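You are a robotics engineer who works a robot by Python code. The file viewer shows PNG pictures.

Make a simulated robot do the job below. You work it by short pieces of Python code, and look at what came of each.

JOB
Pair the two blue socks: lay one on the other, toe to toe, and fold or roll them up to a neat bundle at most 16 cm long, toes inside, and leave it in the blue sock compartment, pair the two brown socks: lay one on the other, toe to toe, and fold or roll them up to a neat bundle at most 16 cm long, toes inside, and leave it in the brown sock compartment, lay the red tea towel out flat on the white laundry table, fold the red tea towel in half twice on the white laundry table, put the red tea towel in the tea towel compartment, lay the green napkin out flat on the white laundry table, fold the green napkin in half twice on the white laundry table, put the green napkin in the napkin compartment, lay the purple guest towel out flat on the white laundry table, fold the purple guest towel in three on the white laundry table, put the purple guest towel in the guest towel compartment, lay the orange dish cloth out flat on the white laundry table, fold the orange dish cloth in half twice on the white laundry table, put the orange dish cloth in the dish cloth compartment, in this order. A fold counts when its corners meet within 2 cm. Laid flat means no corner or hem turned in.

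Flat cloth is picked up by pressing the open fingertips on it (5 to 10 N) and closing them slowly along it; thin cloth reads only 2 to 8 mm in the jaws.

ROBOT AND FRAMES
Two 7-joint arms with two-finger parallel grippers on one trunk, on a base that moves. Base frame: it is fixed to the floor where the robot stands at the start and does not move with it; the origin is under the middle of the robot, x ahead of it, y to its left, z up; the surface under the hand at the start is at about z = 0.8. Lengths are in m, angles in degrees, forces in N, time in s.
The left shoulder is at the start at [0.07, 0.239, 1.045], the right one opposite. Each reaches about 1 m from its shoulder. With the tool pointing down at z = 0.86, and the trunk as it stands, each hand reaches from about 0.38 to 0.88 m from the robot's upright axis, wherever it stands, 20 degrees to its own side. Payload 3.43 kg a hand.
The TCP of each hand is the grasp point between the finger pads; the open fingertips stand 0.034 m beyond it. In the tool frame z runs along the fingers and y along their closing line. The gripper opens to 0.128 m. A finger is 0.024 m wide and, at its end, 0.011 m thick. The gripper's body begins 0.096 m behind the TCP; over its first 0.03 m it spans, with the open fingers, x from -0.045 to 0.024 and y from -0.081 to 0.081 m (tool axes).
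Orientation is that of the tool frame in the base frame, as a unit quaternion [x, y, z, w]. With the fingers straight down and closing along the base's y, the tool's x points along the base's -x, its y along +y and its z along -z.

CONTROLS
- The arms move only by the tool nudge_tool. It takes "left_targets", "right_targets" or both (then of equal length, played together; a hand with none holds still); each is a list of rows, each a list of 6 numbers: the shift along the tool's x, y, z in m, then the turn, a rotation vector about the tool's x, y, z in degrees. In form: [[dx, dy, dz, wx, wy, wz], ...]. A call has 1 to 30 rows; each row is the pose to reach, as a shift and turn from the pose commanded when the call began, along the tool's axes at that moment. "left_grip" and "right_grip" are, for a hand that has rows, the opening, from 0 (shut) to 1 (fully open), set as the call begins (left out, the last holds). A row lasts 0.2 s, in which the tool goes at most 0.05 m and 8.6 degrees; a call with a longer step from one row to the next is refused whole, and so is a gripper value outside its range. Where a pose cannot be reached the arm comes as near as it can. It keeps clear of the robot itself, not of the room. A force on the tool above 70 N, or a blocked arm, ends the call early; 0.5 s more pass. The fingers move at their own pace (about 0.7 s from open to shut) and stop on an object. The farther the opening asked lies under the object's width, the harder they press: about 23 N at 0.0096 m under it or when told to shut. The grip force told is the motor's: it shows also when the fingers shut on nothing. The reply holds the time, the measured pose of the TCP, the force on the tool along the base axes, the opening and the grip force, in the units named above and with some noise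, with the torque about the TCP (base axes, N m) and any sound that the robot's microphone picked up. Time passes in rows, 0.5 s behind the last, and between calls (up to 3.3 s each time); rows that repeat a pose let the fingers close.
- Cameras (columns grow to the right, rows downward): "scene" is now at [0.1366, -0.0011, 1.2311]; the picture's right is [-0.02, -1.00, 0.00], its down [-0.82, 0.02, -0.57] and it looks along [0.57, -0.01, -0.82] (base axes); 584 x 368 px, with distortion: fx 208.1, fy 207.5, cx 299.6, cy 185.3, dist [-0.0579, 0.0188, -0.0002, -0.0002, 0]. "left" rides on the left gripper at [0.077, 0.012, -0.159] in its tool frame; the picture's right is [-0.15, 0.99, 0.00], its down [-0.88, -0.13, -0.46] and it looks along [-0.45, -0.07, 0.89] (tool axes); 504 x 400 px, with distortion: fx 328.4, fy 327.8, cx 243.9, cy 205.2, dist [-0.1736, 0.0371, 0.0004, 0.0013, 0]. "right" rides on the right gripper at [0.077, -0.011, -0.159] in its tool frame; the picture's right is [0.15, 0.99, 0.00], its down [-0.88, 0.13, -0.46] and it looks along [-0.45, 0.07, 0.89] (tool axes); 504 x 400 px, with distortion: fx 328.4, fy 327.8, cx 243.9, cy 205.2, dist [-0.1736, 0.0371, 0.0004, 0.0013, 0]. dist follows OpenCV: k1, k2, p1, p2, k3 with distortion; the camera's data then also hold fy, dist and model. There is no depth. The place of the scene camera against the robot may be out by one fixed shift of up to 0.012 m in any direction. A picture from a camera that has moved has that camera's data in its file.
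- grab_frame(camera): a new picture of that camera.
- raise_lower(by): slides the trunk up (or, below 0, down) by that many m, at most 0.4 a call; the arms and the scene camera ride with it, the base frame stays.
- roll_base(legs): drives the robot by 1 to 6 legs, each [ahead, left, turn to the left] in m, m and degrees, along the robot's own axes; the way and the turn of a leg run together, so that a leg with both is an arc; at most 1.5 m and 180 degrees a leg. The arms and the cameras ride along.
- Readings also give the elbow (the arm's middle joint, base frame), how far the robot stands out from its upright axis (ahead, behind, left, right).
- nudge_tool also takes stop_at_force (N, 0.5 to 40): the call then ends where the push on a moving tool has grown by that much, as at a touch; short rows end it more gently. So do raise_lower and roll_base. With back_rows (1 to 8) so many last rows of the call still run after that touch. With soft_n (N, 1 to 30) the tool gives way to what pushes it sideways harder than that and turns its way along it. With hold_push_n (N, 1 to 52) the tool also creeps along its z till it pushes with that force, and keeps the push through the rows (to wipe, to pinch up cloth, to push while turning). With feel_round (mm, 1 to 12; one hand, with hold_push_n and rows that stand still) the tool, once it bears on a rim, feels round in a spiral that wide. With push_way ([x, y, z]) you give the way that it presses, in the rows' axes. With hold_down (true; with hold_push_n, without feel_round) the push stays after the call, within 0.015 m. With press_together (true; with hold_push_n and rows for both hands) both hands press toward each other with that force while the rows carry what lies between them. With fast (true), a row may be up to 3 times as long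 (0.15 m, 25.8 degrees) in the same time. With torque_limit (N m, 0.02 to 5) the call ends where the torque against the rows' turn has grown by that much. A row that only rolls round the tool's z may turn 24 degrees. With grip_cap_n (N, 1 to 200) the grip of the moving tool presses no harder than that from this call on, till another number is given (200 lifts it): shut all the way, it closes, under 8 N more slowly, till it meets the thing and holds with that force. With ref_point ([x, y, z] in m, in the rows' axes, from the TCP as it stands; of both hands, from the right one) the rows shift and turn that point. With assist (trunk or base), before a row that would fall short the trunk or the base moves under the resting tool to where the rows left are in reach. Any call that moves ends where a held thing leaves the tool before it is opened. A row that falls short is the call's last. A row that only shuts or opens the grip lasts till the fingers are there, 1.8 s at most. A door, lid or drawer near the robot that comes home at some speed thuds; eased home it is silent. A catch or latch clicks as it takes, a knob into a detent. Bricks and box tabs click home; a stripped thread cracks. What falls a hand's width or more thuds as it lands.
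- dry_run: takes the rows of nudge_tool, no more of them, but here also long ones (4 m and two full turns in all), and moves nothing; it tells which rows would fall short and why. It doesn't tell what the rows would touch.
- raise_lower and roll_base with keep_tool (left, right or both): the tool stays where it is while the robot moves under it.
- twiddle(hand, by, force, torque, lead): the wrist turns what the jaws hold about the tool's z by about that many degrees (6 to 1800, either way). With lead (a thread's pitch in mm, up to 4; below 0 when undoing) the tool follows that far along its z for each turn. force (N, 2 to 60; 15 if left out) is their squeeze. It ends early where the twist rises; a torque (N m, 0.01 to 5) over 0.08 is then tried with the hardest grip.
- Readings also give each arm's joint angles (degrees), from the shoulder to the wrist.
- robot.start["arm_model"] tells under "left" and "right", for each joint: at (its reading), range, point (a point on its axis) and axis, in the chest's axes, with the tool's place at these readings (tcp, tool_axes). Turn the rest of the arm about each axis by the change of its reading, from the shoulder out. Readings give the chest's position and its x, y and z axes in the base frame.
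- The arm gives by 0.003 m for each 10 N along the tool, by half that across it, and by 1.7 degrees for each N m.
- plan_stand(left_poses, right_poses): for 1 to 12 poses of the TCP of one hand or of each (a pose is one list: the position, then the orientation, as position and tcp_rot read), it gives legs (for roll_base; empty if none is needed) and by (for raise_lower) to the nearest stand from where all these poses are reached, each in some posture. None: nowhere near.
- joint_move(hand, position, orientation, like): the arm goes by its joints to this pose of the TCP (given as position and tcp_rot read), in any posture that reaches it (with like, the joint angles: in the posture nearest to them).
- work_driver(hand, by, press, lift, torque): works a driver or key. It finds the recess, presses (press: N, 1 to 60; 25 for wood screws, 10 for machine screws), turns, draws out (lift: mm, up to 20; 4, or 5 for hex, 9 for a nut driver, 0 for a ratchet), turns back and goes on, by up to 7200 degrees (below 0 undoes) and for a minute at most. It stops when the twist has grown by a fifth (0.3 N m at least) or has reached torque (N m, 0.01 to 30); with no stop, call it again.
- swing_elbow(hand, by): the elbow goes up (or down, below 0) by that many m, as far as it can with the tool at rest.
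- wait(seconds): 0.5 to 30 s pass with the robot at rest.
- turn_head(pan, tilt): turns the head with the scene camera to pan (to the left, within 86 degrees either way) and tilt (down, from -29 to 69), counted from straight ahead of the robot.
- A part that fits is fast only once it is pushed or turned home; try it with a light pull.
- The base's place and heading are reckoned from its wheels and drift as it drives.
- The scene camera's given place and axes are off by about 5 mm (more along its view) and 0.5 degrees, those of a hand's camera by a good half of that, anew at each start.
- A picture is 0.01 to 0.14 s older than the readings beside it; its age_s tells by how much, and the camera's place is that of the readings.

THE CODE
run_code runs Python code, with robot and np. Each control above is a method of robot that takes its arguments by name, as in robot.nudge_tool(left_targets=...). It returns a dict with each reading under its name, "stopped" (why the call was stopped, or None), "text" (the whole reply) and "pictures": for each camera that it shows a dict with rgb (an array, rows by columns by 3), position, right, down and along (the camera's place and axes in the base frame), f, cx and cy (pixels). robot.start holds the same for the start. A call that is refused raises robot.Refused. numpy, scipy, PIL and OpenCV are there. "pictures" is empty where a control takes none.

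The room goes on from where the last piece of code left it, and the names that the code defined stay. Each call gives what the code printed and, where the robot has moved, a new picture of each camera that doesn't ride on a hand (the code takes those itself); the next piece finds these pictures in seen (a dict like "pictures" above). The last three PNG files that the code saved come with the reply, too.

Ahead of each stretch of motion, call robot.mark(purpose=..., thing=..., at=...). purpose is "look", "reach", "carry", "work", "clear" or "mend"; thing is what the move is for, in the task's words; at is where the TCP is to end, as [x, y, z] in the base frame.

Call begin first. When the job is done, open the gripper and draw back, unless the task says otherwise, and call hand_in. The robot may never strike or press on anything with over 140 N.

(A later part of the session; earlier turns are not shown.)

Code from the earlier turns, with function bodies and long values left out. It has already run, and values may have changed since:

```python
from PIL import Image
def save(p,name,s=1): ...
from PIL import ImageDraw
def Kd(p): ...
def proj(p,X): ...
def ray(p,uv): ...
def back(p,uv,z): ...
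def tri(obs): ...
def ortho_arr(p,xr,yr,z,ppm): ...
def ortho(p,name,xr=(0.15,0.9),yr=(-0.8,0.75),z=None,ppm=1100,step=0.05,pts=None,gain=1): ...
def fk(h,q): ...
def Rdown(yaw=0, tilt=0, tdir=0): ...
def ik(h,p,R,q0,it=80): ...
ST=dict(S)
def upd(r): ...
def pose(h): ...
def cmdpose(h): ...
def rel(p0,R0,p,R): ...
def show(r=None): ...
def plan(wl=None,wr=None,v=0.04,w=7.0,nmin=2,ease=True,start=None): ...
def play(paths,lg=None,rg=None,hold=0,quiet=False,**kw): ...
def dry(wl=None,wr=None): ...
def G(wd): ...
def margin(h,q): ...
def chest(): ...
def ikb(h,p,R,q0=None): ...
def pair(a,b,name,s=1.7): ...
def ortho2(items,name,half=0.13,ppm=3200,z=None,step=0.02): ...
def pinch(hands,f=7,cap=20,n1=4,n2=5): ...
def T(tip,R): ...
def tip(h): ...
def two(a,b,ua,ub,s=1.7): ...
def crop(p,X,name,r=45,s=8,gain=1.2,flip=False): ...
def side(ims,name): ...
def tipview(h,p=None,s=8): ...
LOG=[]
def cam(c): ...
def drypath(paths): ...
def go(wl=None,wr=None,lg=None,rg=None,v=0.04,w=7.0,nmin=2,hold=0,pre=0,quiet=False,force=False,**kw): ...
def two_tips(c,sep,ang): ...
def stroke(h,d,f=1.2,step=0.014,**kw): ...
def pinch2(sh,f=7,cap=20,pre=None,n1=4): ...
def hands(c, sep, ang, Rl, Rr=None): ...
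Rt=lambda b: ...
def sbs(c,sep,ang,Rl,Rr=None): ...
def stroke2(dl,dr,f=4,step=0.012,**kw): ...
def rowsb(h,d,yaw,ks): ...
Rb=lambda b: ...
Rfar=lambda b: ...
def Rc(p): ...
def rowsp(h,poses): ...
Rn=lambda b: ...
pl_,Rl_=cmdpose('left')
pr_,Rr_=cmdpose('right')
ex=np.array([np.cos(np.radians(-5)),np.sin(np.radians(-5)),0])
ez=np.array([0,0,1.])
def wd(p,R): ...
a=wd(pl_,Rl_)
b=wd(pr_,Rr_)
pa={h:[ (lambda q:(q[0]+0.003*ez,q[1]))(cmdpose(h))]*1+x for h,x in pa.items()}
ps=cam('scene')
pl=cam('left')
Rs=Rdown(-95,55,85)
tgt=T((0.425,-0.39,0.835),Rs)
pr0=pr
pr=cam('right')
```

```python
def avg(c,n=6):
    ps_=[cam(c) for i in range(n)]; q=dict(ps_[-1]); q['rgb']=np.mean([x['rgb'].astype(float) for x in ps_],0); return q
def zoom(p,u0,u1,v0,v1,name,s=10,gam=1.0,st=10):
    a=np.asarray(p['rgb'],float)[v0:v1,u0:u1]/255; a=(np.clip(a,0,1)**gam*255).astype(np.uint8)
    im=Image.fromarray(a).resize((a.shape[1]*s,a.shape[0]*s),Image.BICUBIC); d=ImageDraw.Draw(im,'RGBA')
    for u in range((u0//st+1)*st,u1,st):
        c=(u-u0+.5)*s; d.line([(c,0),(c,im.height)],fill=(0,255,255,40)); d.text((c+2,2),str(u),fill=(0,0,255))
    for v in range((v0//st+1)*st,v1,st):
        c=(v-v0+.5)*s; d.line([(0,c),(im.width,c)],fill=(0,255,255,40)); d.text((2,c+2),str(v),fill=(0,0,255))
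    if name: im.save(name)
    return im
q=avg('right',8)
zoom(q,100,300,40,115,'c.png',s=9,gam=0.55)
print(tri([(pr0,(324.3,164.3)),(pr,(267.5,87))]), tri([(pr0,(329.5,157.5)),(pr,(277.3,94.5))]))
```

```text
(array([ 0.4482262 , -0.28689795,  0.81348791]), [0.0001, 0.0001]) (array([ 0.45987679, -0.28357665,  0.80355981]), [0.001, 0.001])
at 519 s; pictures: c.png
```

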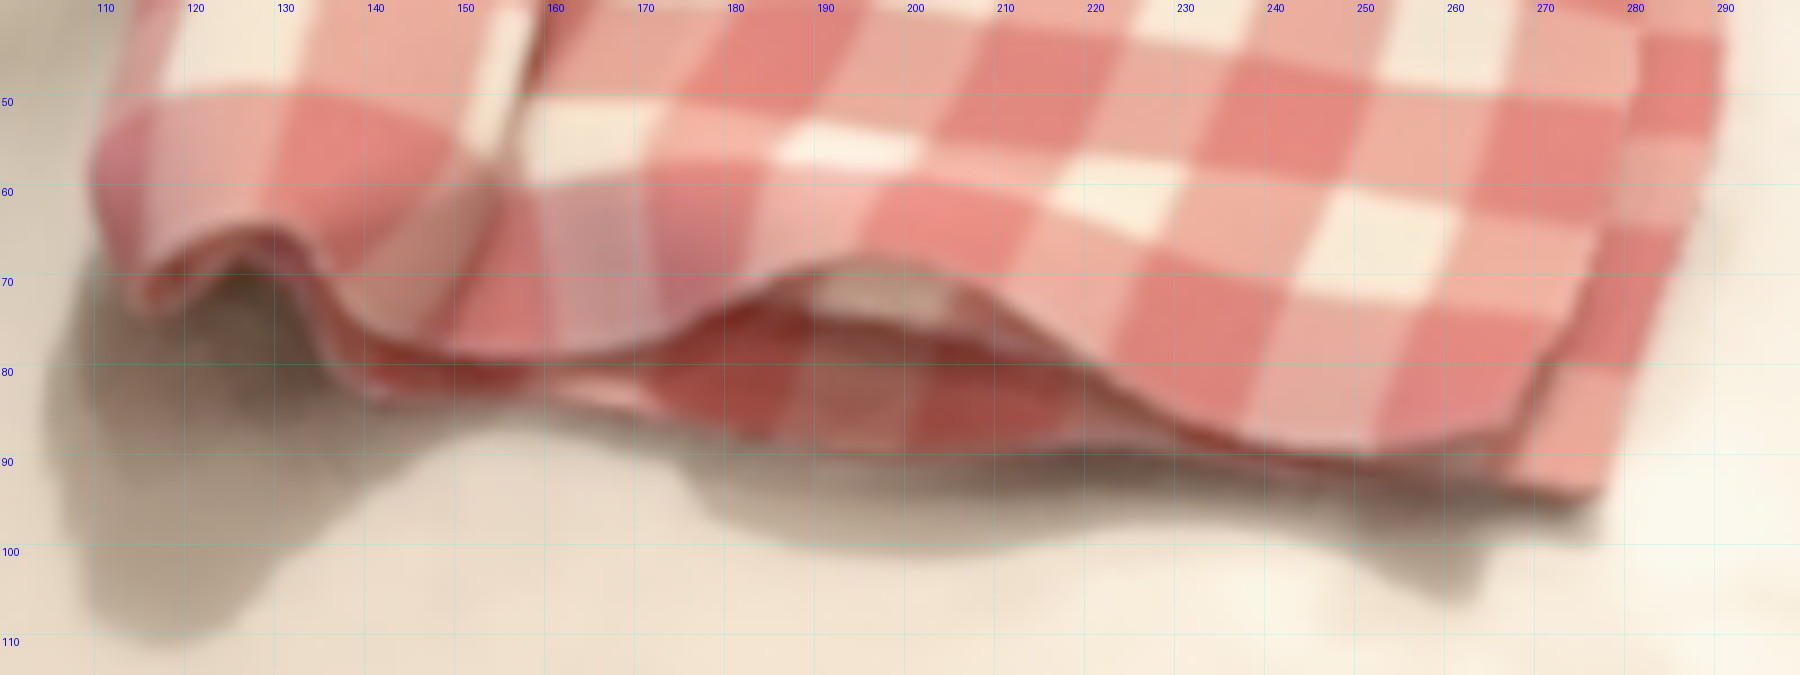

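```python
def onplane(p,uvs,n,d):
    v=ray(p,uvs); n=np.array(n,float); t=(d-n@p['position'])/(v@n); return p['position']+v*t[:,None]
pts=[(116,74),(121,71),(127,68),(133,74),(137,82),(142,84),(160,84),(180,88),(200,90),(230,90),(277,94.5)]
print(np.round(onplane(pr,pts,(0,1,0),-0.283),3))
print(np.round(back(pr,pts[5:],0.802),3))
Ls=[(i,c,t) for i,(c,t,p) in enumerate(LOG) if t>495]; print(Ls)
pl1=[p for c,t,p in LOG if c=='left' and 512<t<514][0]; pl2=[p for c,t,p in LOG if c=='left' and 515<t<517][0]
side([zoom(pl1,210,350,60,170,None,s=6),zoom(pl2,180,360,55,165,None,s=6)],'c.png')
```

```text
[[ 0.318 -0.283  0.813]
 [ 0.323 -0.283  0.817]
 [ 0.329 -0.283  0.82 ]
 [ 0.333 -0.283  0.814]
 [ 0.335 -0.283  0.805]
 [ 0.339 -0.283  0.803]
 [ 0.355 -0.283  0.804]
 [ 0.373 -0.283  0.801]
 [ 0.39  -0.283  0.8  ]
 [ 0.417 -0.283  0.803]
 [ 0.459 -0.283  0.802]]
[[ 0.339 -0.282  0.802]
 [ 0.355 -0.281  0.802]
 [ 0.373 -0.284  0.802]
 [ 0.39  -0.285  0.802]
 [ 0.417 -0.282  0.802]
 [ 0.459 -0.283  0.802]]
[(169, 'right', 495.8), (170, 'right', 497.4), (171, 'scene', 499.1), (172, 'left', 499.1), (173, 'right', 499.1), (174, 'left', 505.1), (175, 'right', 505.1), (176, 'scene', 508.1), (177, 'left', 508.1), (178, 'right', 508.1), (179, 'scene', 508.1), (180, 'scene', 513.3), (181, 'left', 513.3), (182, 'right', 513.3), (183, 'scene', 516.0), (184, 'left', 516.0), (185, 'right', 516.0), (186, 'right', 519.3), (187, 'right', 519.3), (188, 'right', 519.3), (189, 'right', 519.3), (190, 'right', 519.3), (191, 'right', 519.3), (192, 'right', 519.3), (193, 'right', 519.3), (194, 'right', 519.3)]
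at 519 s; pictures: c.png
```

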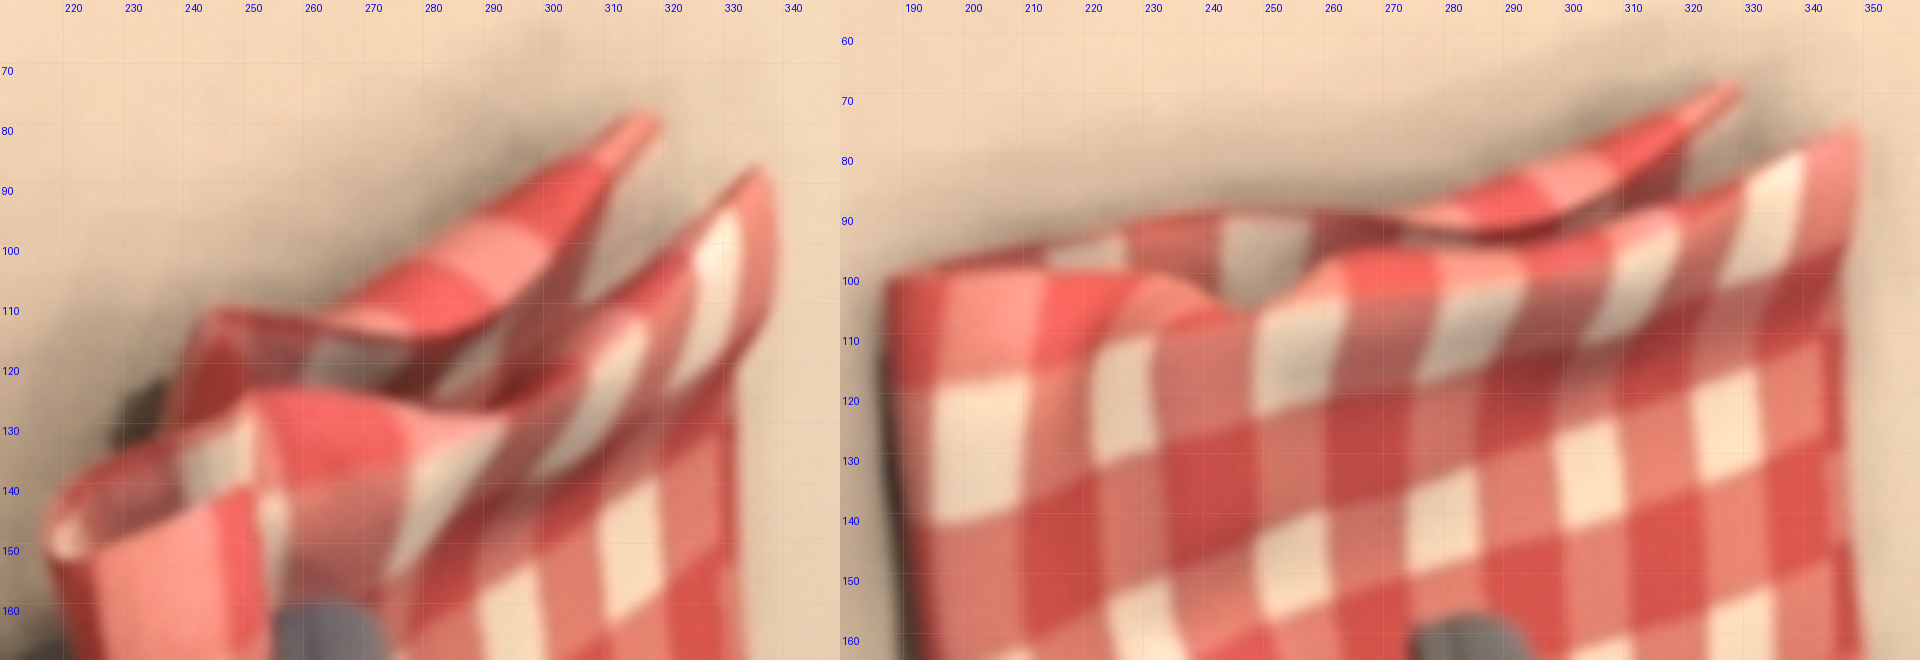

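```python
ps1=[p for c,t,p in LOG if c=='scene' and 512<t<514][0]
print('B',tri([(pl1,(318,79)),(pl2,(328,69))]),'A',tri([(pl1,(336,87)),(pl2,(348,76))]))
side([zoom(LOG[i][2],130,400,40,300,None,s=3,st=20) for i in(173,178)],'c.png')
side([zoom(LOG[i][2],130,400,0,260,None,s=3,st=20) for i in(169,170)],'d.png')
zoom(LOG[179][2],255,345,150,200,'e.png',s=14)
```

```text
B (array([ 0.45983474, -0.03239168,  0.81631534]), [0.0002, 0.0002]) A (array([ 0.48157389, -0.04386884,  0.81675993]), [0.0002, 0.0002])
at 519 s; pictures: c.png, d.png, e.png
```

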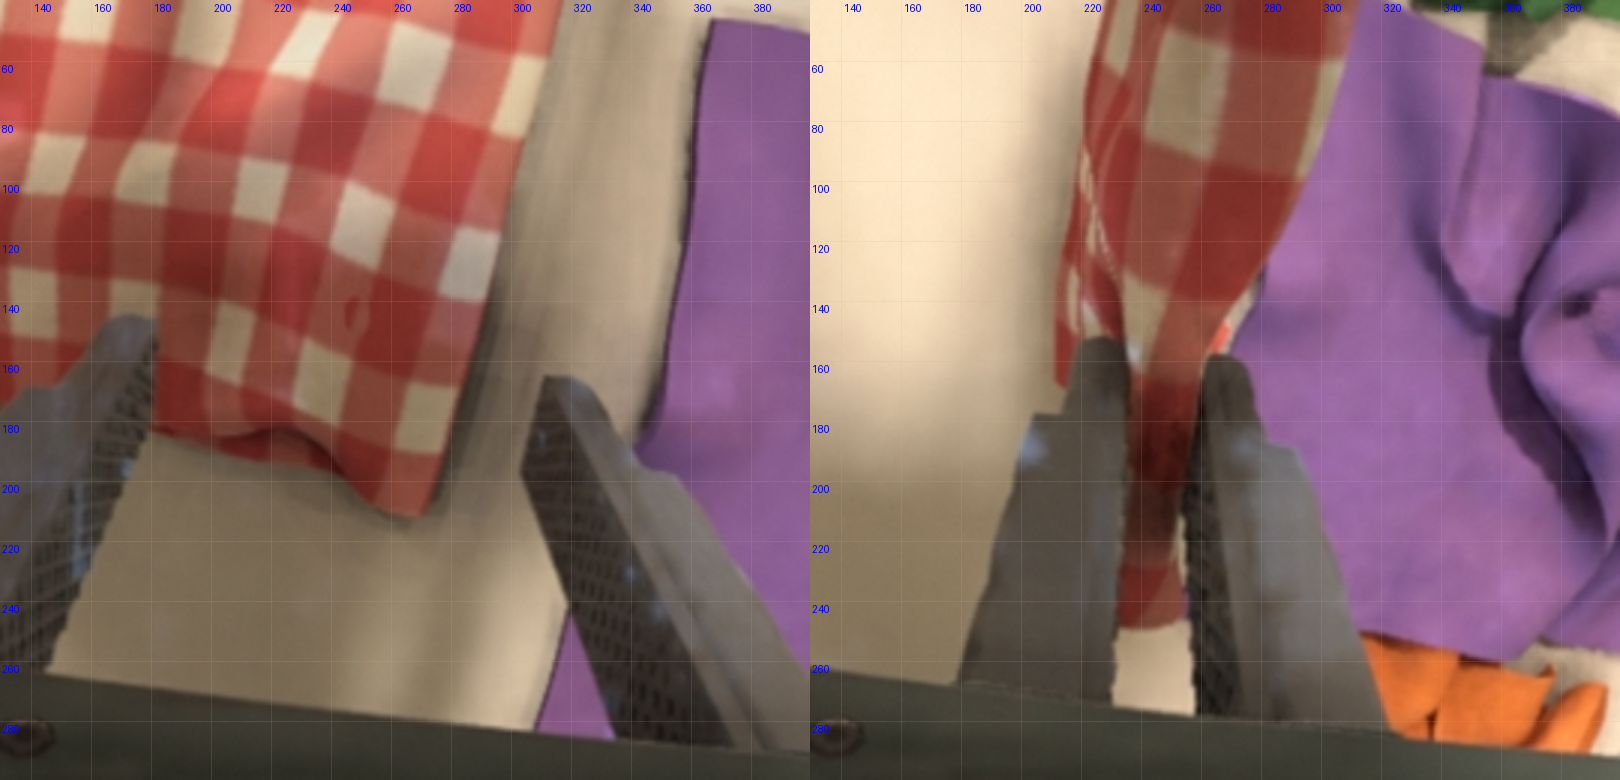

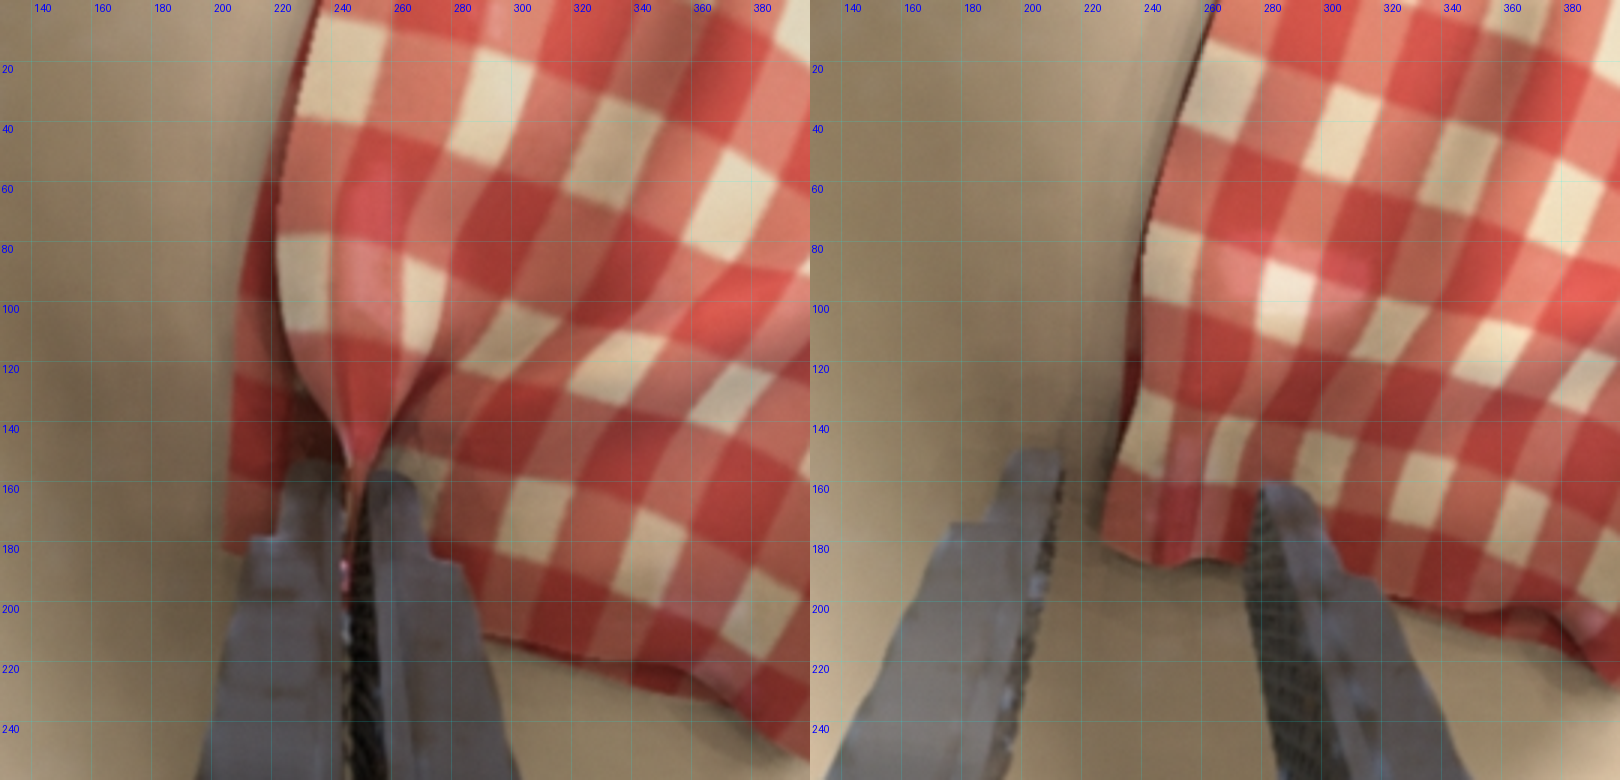

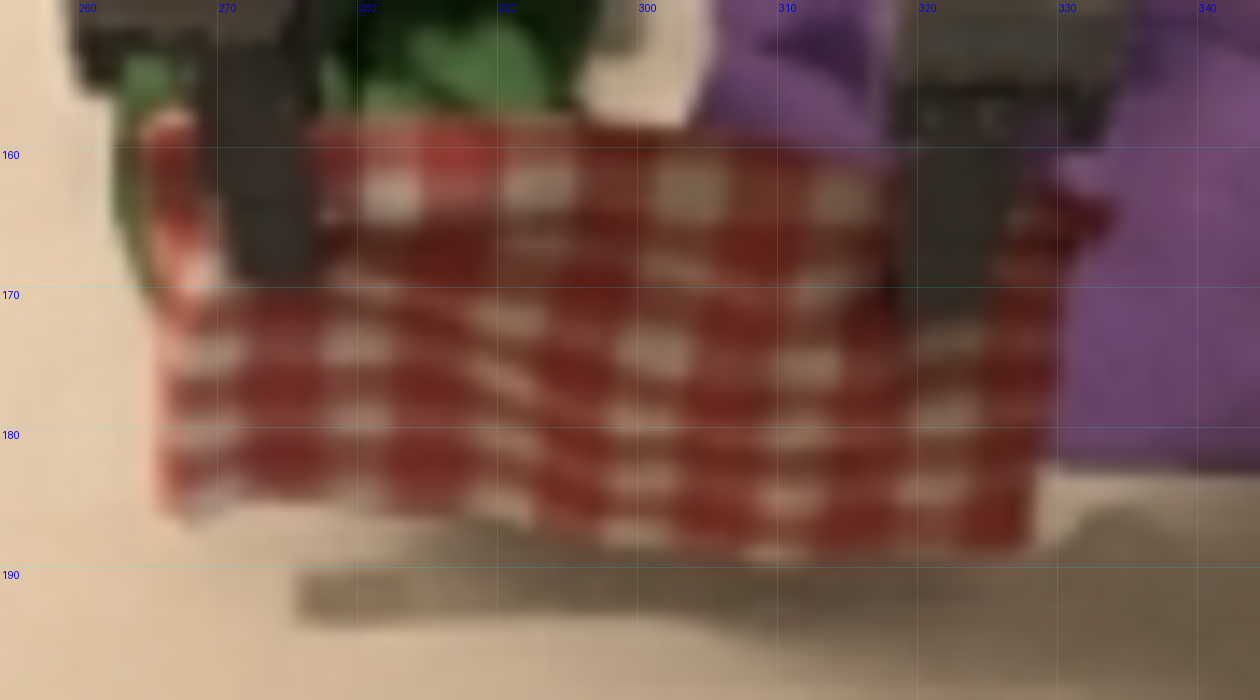

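```python
Rl=Rdown(-93,4,177); Rr=Rdown(-100,4,170)
L=T((0.473,-0.083,0.835),Rl); Rg=T((0.457,-0.256,0.835),Rr)
robot.mark(purpose='mend',thing='red tea towel',at=[float(v) for v in Rg[0]])
r=go([T((0.42,-0.075,0.885),Rdown(-94,6,-5)),L],[T((0.45,-0.31,0.88),Rdown(-98,22,90)),Rg],lg=G(0.05),rg=G(0.05),v=0.04)
pl=cam('left'); pr=cam('right'); pair(pl,pr,'h.png')
ortho2([(pl,(0.46,-0.08)),(pr,(0.45,-0.25))],'o.png',half=0.08,ppm=5000,z=0.806,step=0.01)
```

```text
t 521.6 stopped: None | chest [-0.1042, -0.169, 1.355] base [-0.1088, -0.1678, -0.1]
  left [0.4737, -0.0843, 0.869] q [0.725, 0.688, -0.024, -0.024] F [0.6, -0.8, 0.6] w 0.0504 gf 0.2 J [63.7, 23.1, -88.3, 87.5, 69.5, -82.2, -27.3]
  right [0.4594, -0.2547, 0.8702] q [0.765, 0.643, -0.022, -0.027] F [-0.9, 0.1, -0.1] w 0.0504 gf 0.1 J [86.9, 16.9, -126.3, 90.6, -89.6, 53.2, -6.9]
  >> left joints allow a turn about the tool's z of: [140.0, -230.0] / right joints allow a turn about the tool's z of: [180.0, -160.0]
at 522 s; pictures: scene, h.png, o.png
```

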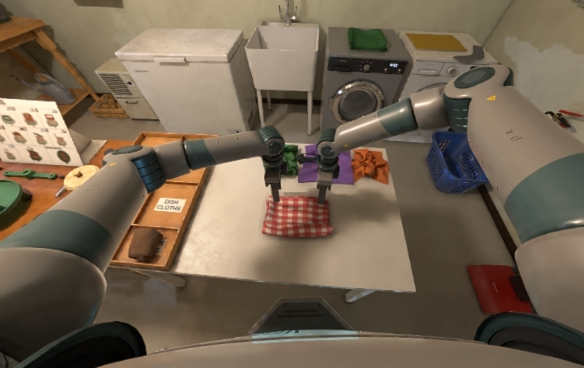

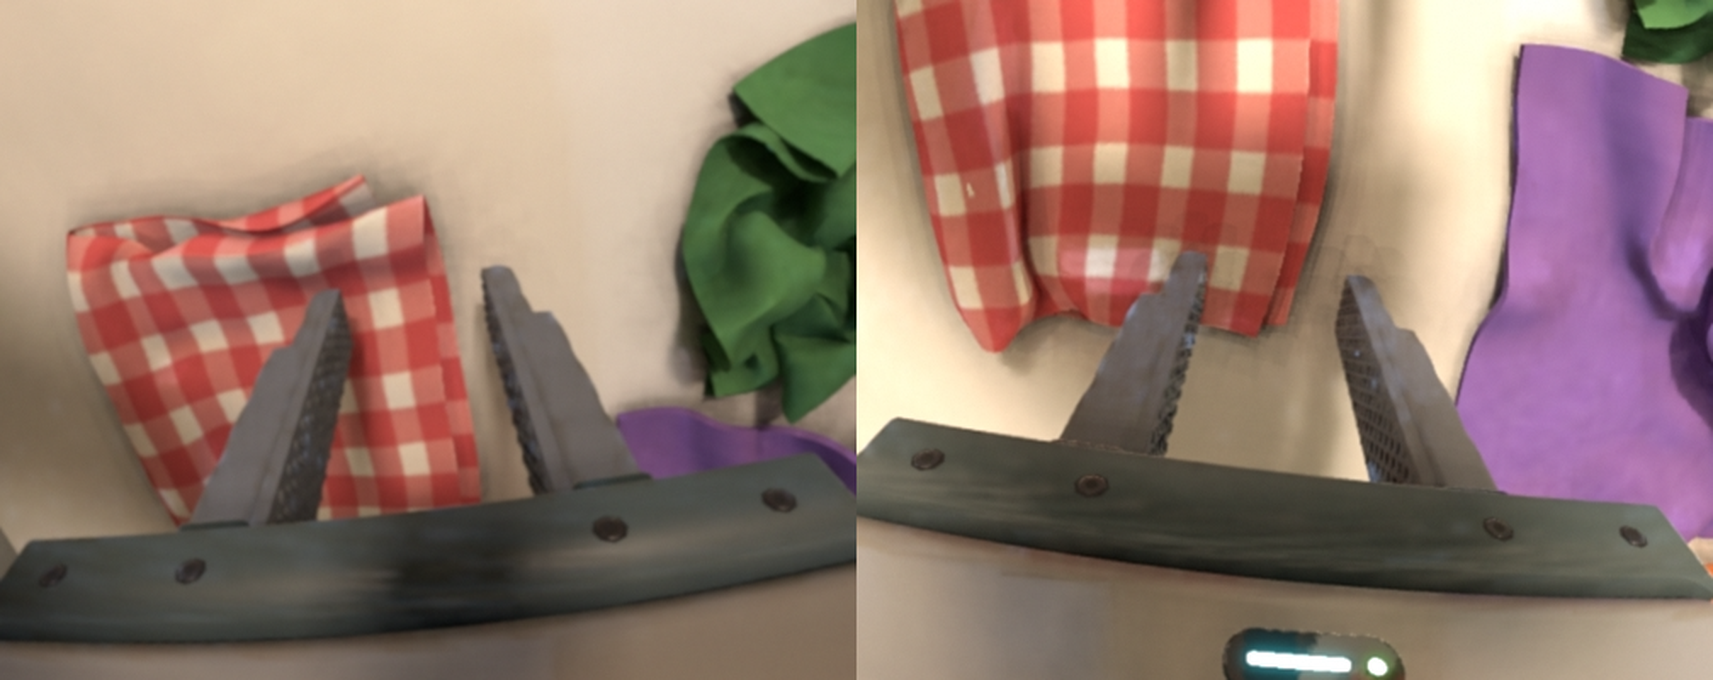

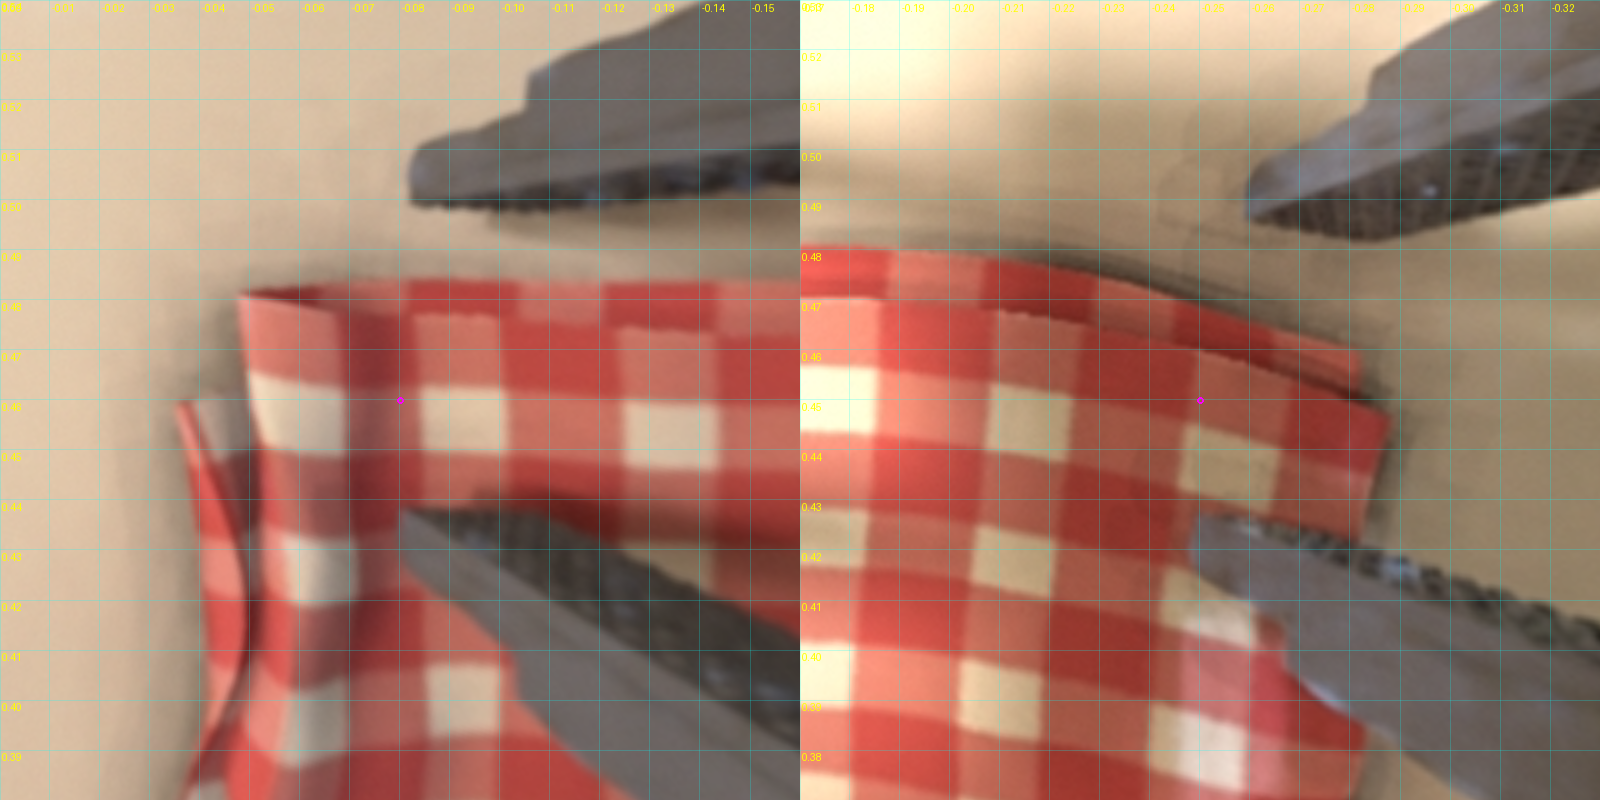

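```python
Rl=Rdown(-92,7,178); Rr=Rdown(-102,7,168)
L=T((0.472,-0.088,0.807),Rl); Rg=T((0.456,-0.255,0.807),Rr)
robot.mark(purpose='mend',thing='red tea towel',at=[float(v) for v in Rg[0]])
r=go([L],[Rg],lg=G(0.036),rg=G(0.036),v=0.015,nmin=4,quiet=True)
r=pinch(['left','right'],f=5,cap=18,n1=4,n2=5)
print(ST['left_torque'],ST['right_torque'])
pl=cam('left'); pr=cam('right'); pair(pl,pr,'h.png'); side([tipview('left',pl),tipview('right',pr)],'c.png')
```

```text
pressed [('left', [0.4763, -0.0862, 0.8372], [0.7, 0.6, 5.0]), ('right', [0.4583, -0.2575, 0.8378], [-0.1, -1.1, 5.1])]
t 526.7 stopped: None | chest [-0.1064, -0.1693, 1.3547] base [-0.1089, -0.1677, -0.1]
  left [0.476, -0.0867, 0.8397] q [0.717, 0.694, -0.038, -0.044] F [1.1, -1.3, 7.5] w 0.0053 gf 19.7 J [61.8, 20.2, -88.2, 80.3, 70.6, -81.5, -30.3]
  right [0.4577, -0.2552, 0.8419] q [0.776, 0.628, -0.037, -0.049] F [-1.4, 2.9, 9.1] w 0.0038 gf 18.3 J [82.9, 16.5, -125.0, 85.0, -86.2, 53.3, -11.1]
  >> left joints allow a turn about the tool's z of: [140.0, -240.0] / right joints allow a turn about the tool's z of: [190.0, -160.0]
[-0.03, 0.02, -0.01] [0.12, 0.07, 0.02]
at 527 s; pictures: scene, h.png, c.png
```

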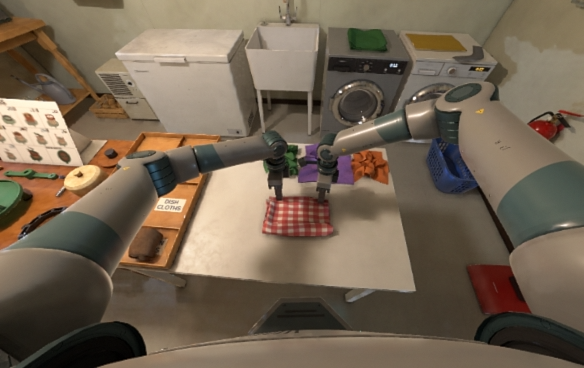

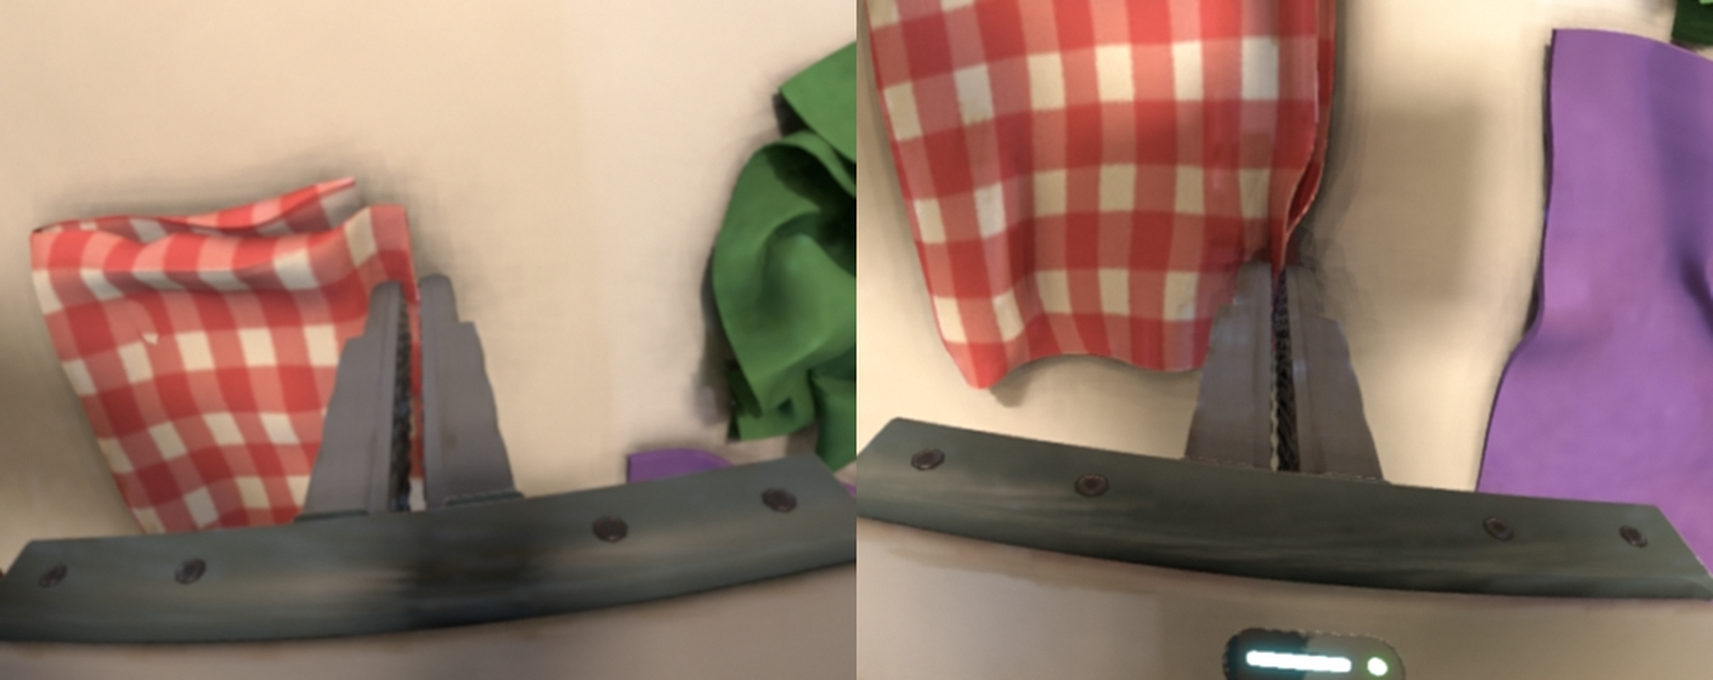

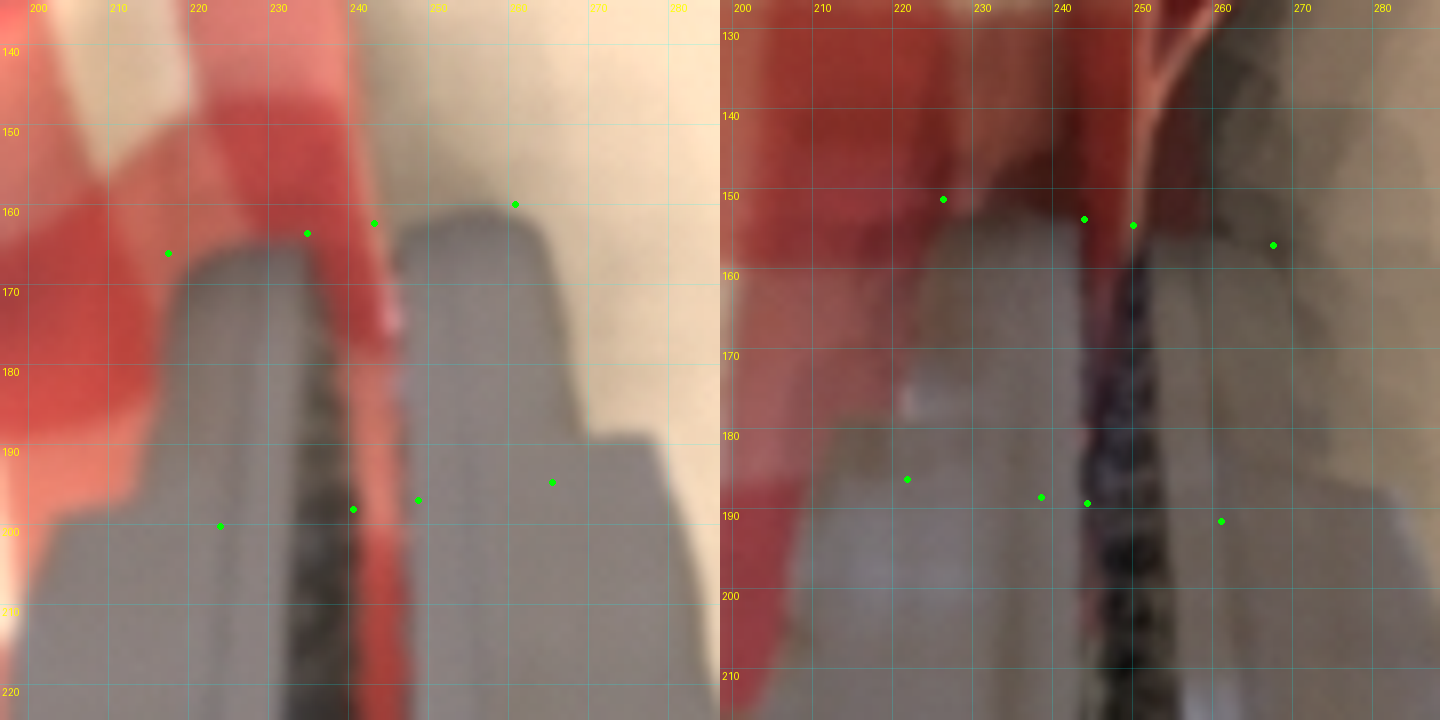

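```python
tl0=tip('left'); tr0=tip('right'); print(tl0,tr0)
Rl=Rdown(-92,10,178); Rr=Rdown(-100,10,170)
L=[T(tl0+[-0.004,0,0.018],Rl),T(tl0+[-0.035,0.003,0.03],Rl)]; Rg=[T(tr0+[-0.004,0,0.018],Rr),T(tr0+[-0.035,0.004,0.03],Rr)]
robot.mark(purpose='mend',thing='red tea towel',at=[float(v) for v in Rg[-1][0]])
r=go(L,Rg,v=0.012)
pl=cam('left'); pr=cam('right'); pair(pl,pr,'h.png')
ortho2([(pl,(0.46,-0.08)),(pr,(0.45,-0.25))],'o.png',half=0.08,ppm=5000,z=0.803,step=0.01)
```

```text
[ 0.4720673  -0.08634772  0.80593005] [ 0.45365642 -0.25419475  0.80815628]
t 528.4 stopped: None | chest [-0.1054, -0.1688, 1.3551] base [-0.1088, -0.1678, -0.1]
  left [0.4441, -0.0832, 0.8677] q [0.716, 0.692, -0.063, -0.063] F [-0.1, -0.6, 0.3] w 0.0024 gf 23.4 J [62.4, 23.2, -86.9, 88.1, 73.8, -85.7, -26.6]
  right [0.4257, -0.254, 0.8705] q [0.763, 0.64, -0.06, -0.066] F [-0.7, 0.0, 0.4] w 0.0024 gf 15.8 J [85.5, 18.1, -124.3, 92.0, -84.8, 56.1, -9.5]
  >> left joints allow a turn about the tool's z of: [140.0, -210.0] / right joints allow a turn about the tool's z of: [190.0, -160.0]
at 528 s; pictures: scene, h.png, o.png
```

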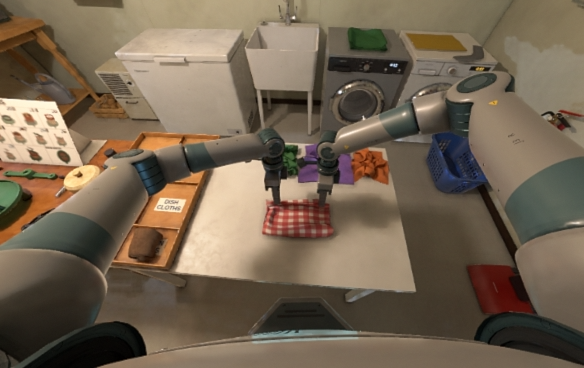

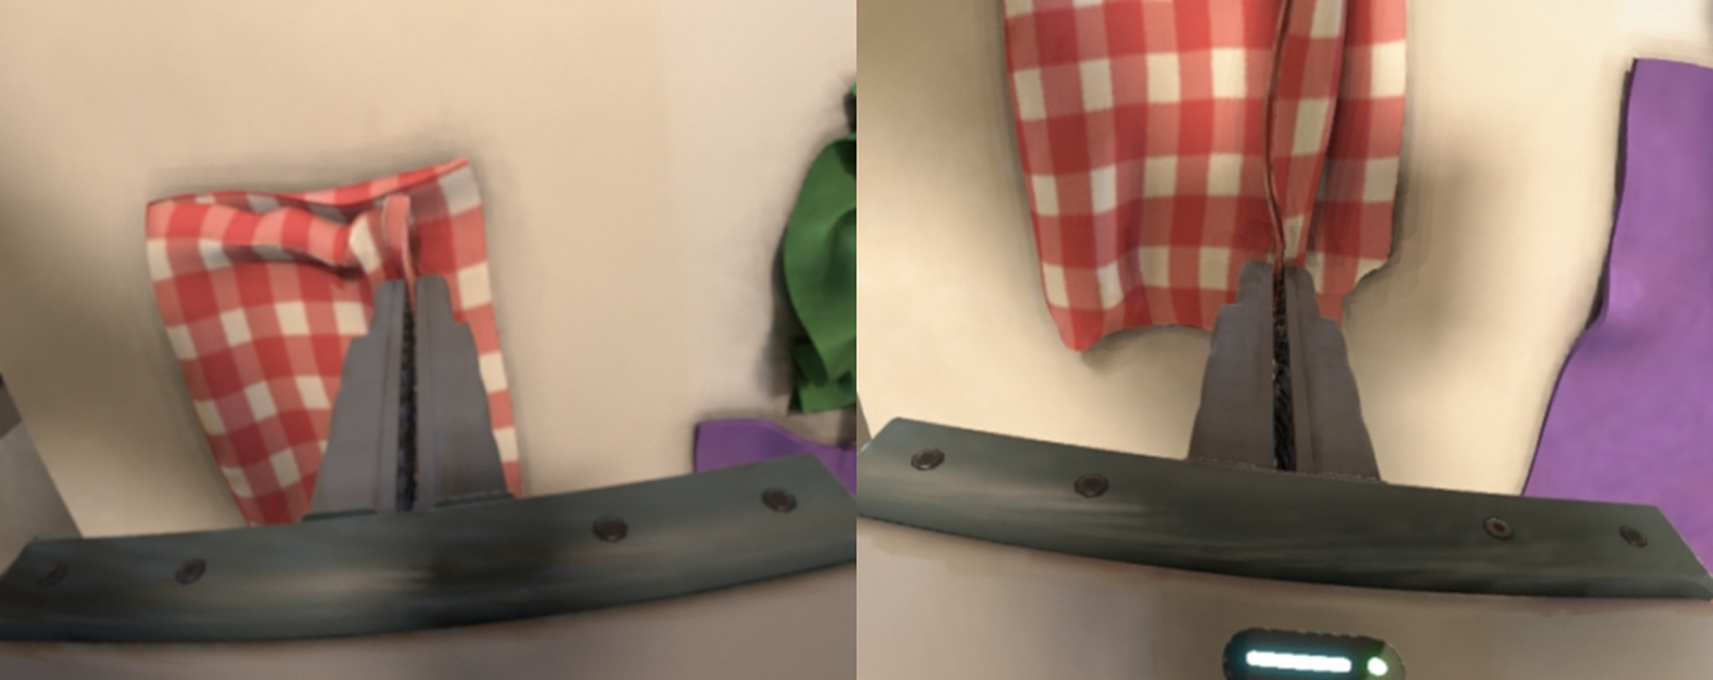

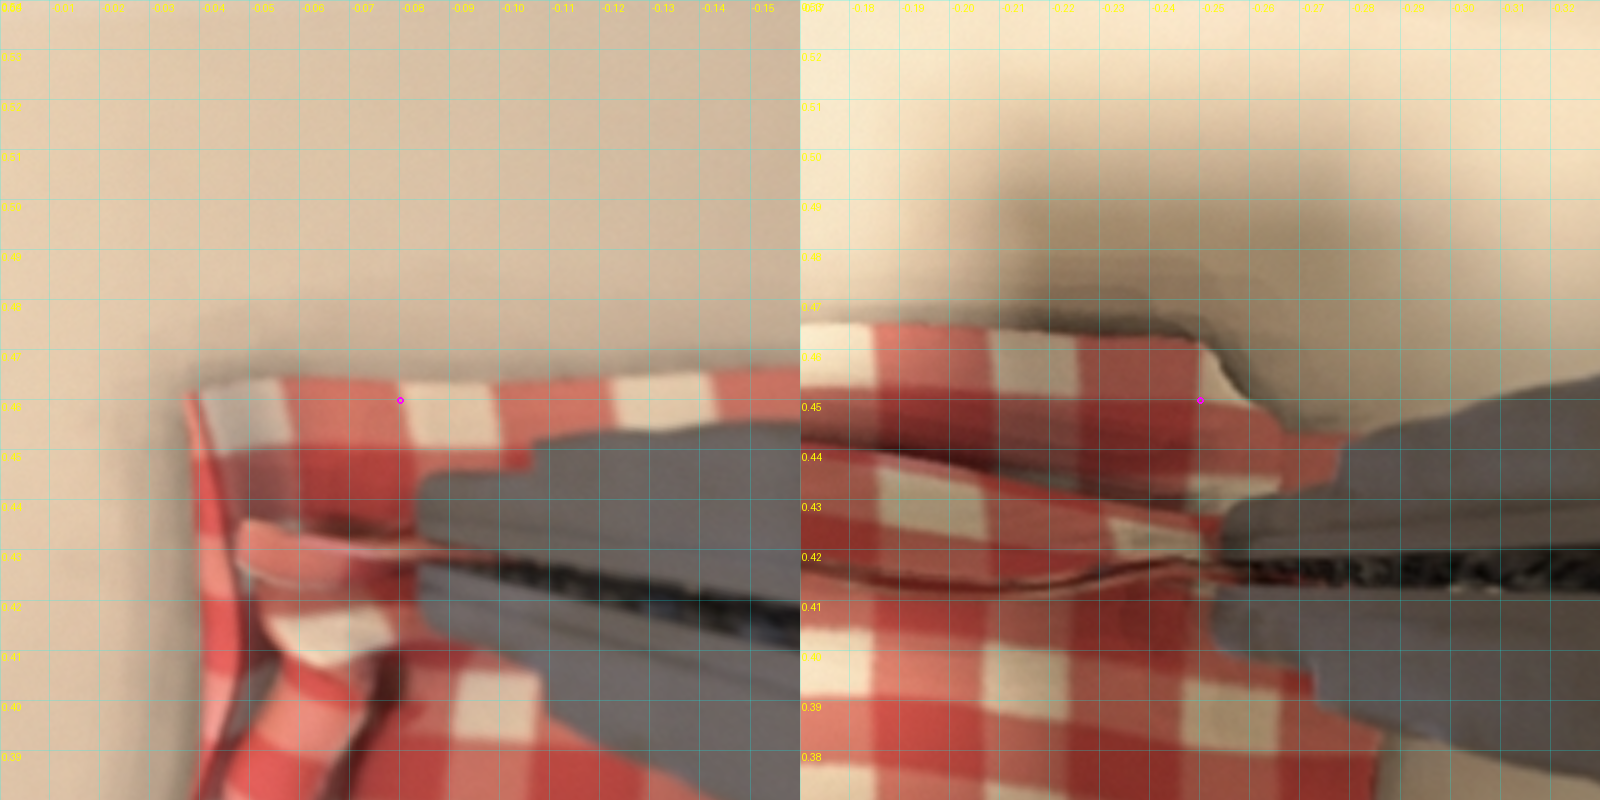

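```python
q=avg('right',8)
zoom(q,225,345,100,220,'c.png',s=10,gam=0.7)
zoom(cam('scene'),255,345,190,245,'e.png',s=14)
```

```text
at 528 s; pictures: c.png, e.png
```

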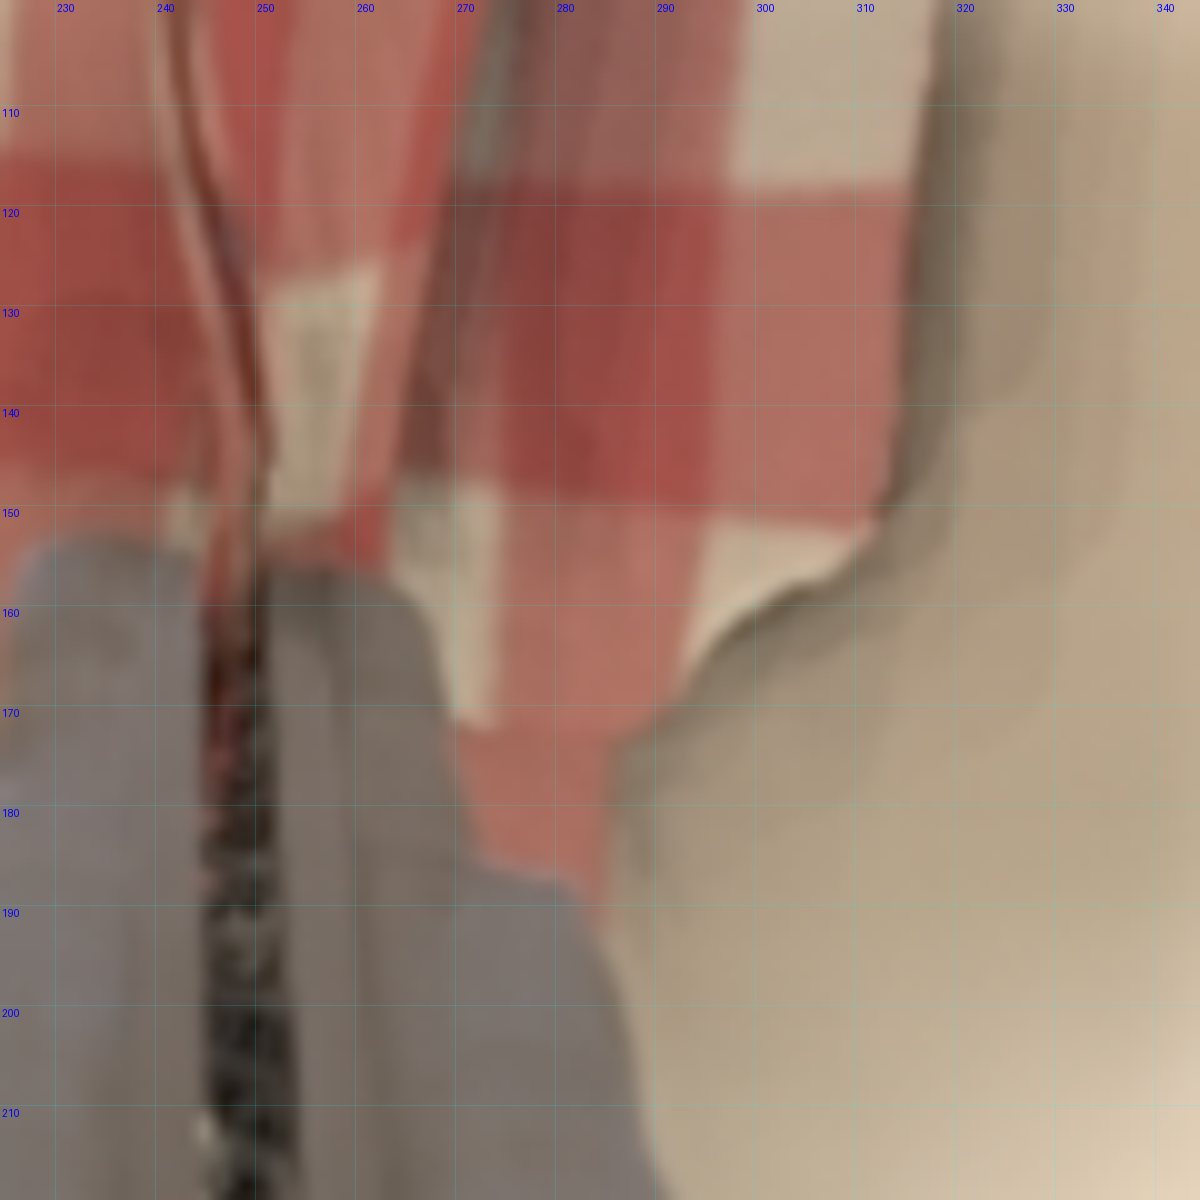

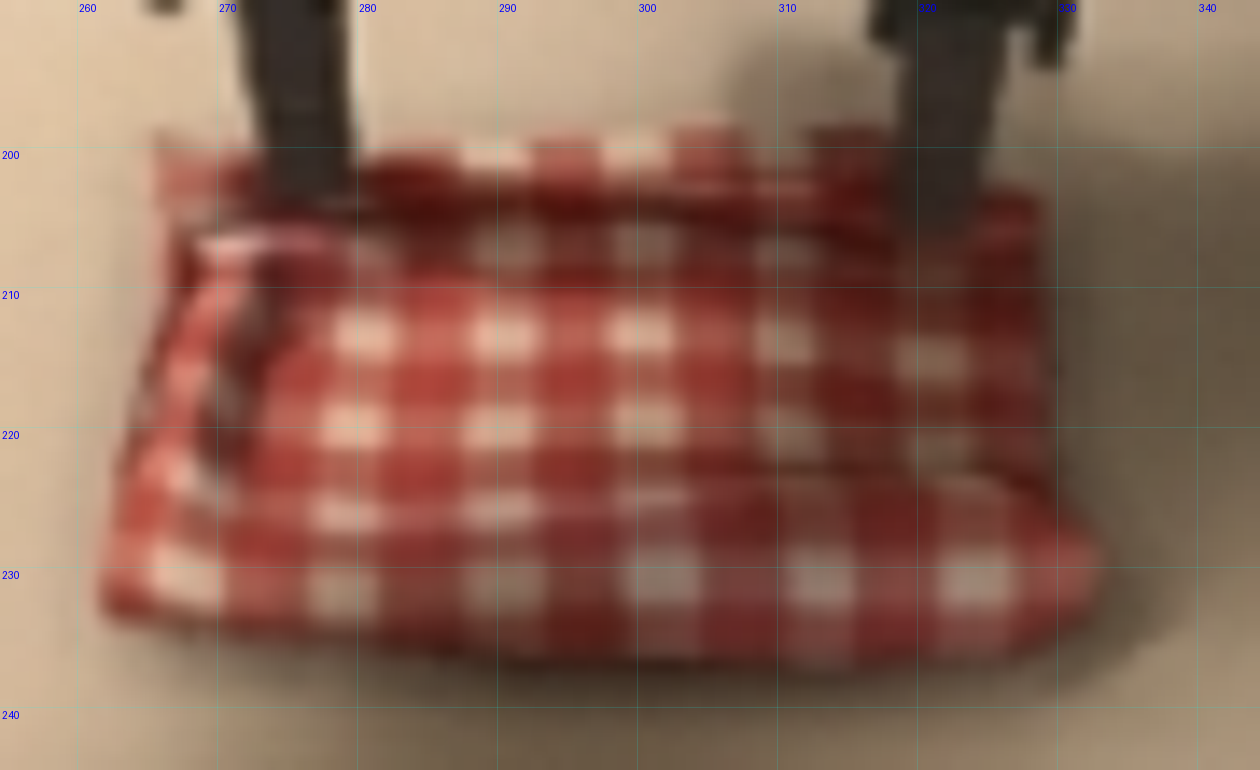

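```python
robot.mark(purpose='mend',thing='red tea towel',at=[0.56,-0.125,1.18])
r=upd(robot.roll_base(legs=[[-0.07,0.12,0]],keep_tool='both')); show(r)
Rv=Rdown(-95)
sep=np.linalg.norm(tip('left')-tip('right')); print(sep,tip('left'),tip('right'))
W=[sbs((0.385,-0.167,0.93),sep,-5,Rv),sbs((0.40,-0.15,1.06),sep,-5,Rv),sbs((0.47,-0.09,1.15),sep,-5,Rv),sbs((0.555,-0.04,1.145),sep,-5,Rv)]
pa=plan([w[0] for w in W],[w[1] for w in W],v=0.03); print(drypath(pa))
```

```text
t 532.0 stopped: None | chest [-0.1754, -0.0515, 1.3515] base [-0.1832, -0.0487, -0.1]
  left [0.4441, -0.0856, 0.8682] q [0.717, 0.692, -0.062, -0.064] F [0.1, 0.2, 0.3] w 0.0024 gf 23.3 J [65.6, 3.1, -86.6, 59.8, 76.0, -85.1, -34.9]
  right [0.425, -0.2539, 0.8695] q [0.763, 0.64, -0.06, -0.066] F [0.0, 0.4, -0.6] w 0.0024 gf 15.6 J [85.6, 27.3, -123.9, 81.5, -78.4, 59.0, -30.8]
0.16877387799438995 [ 0.43807093 -0.08539727  0.83473944] [ 0.41901299 -0.25308663  0.83604116]
True
at 532 s; pictures: scene
```

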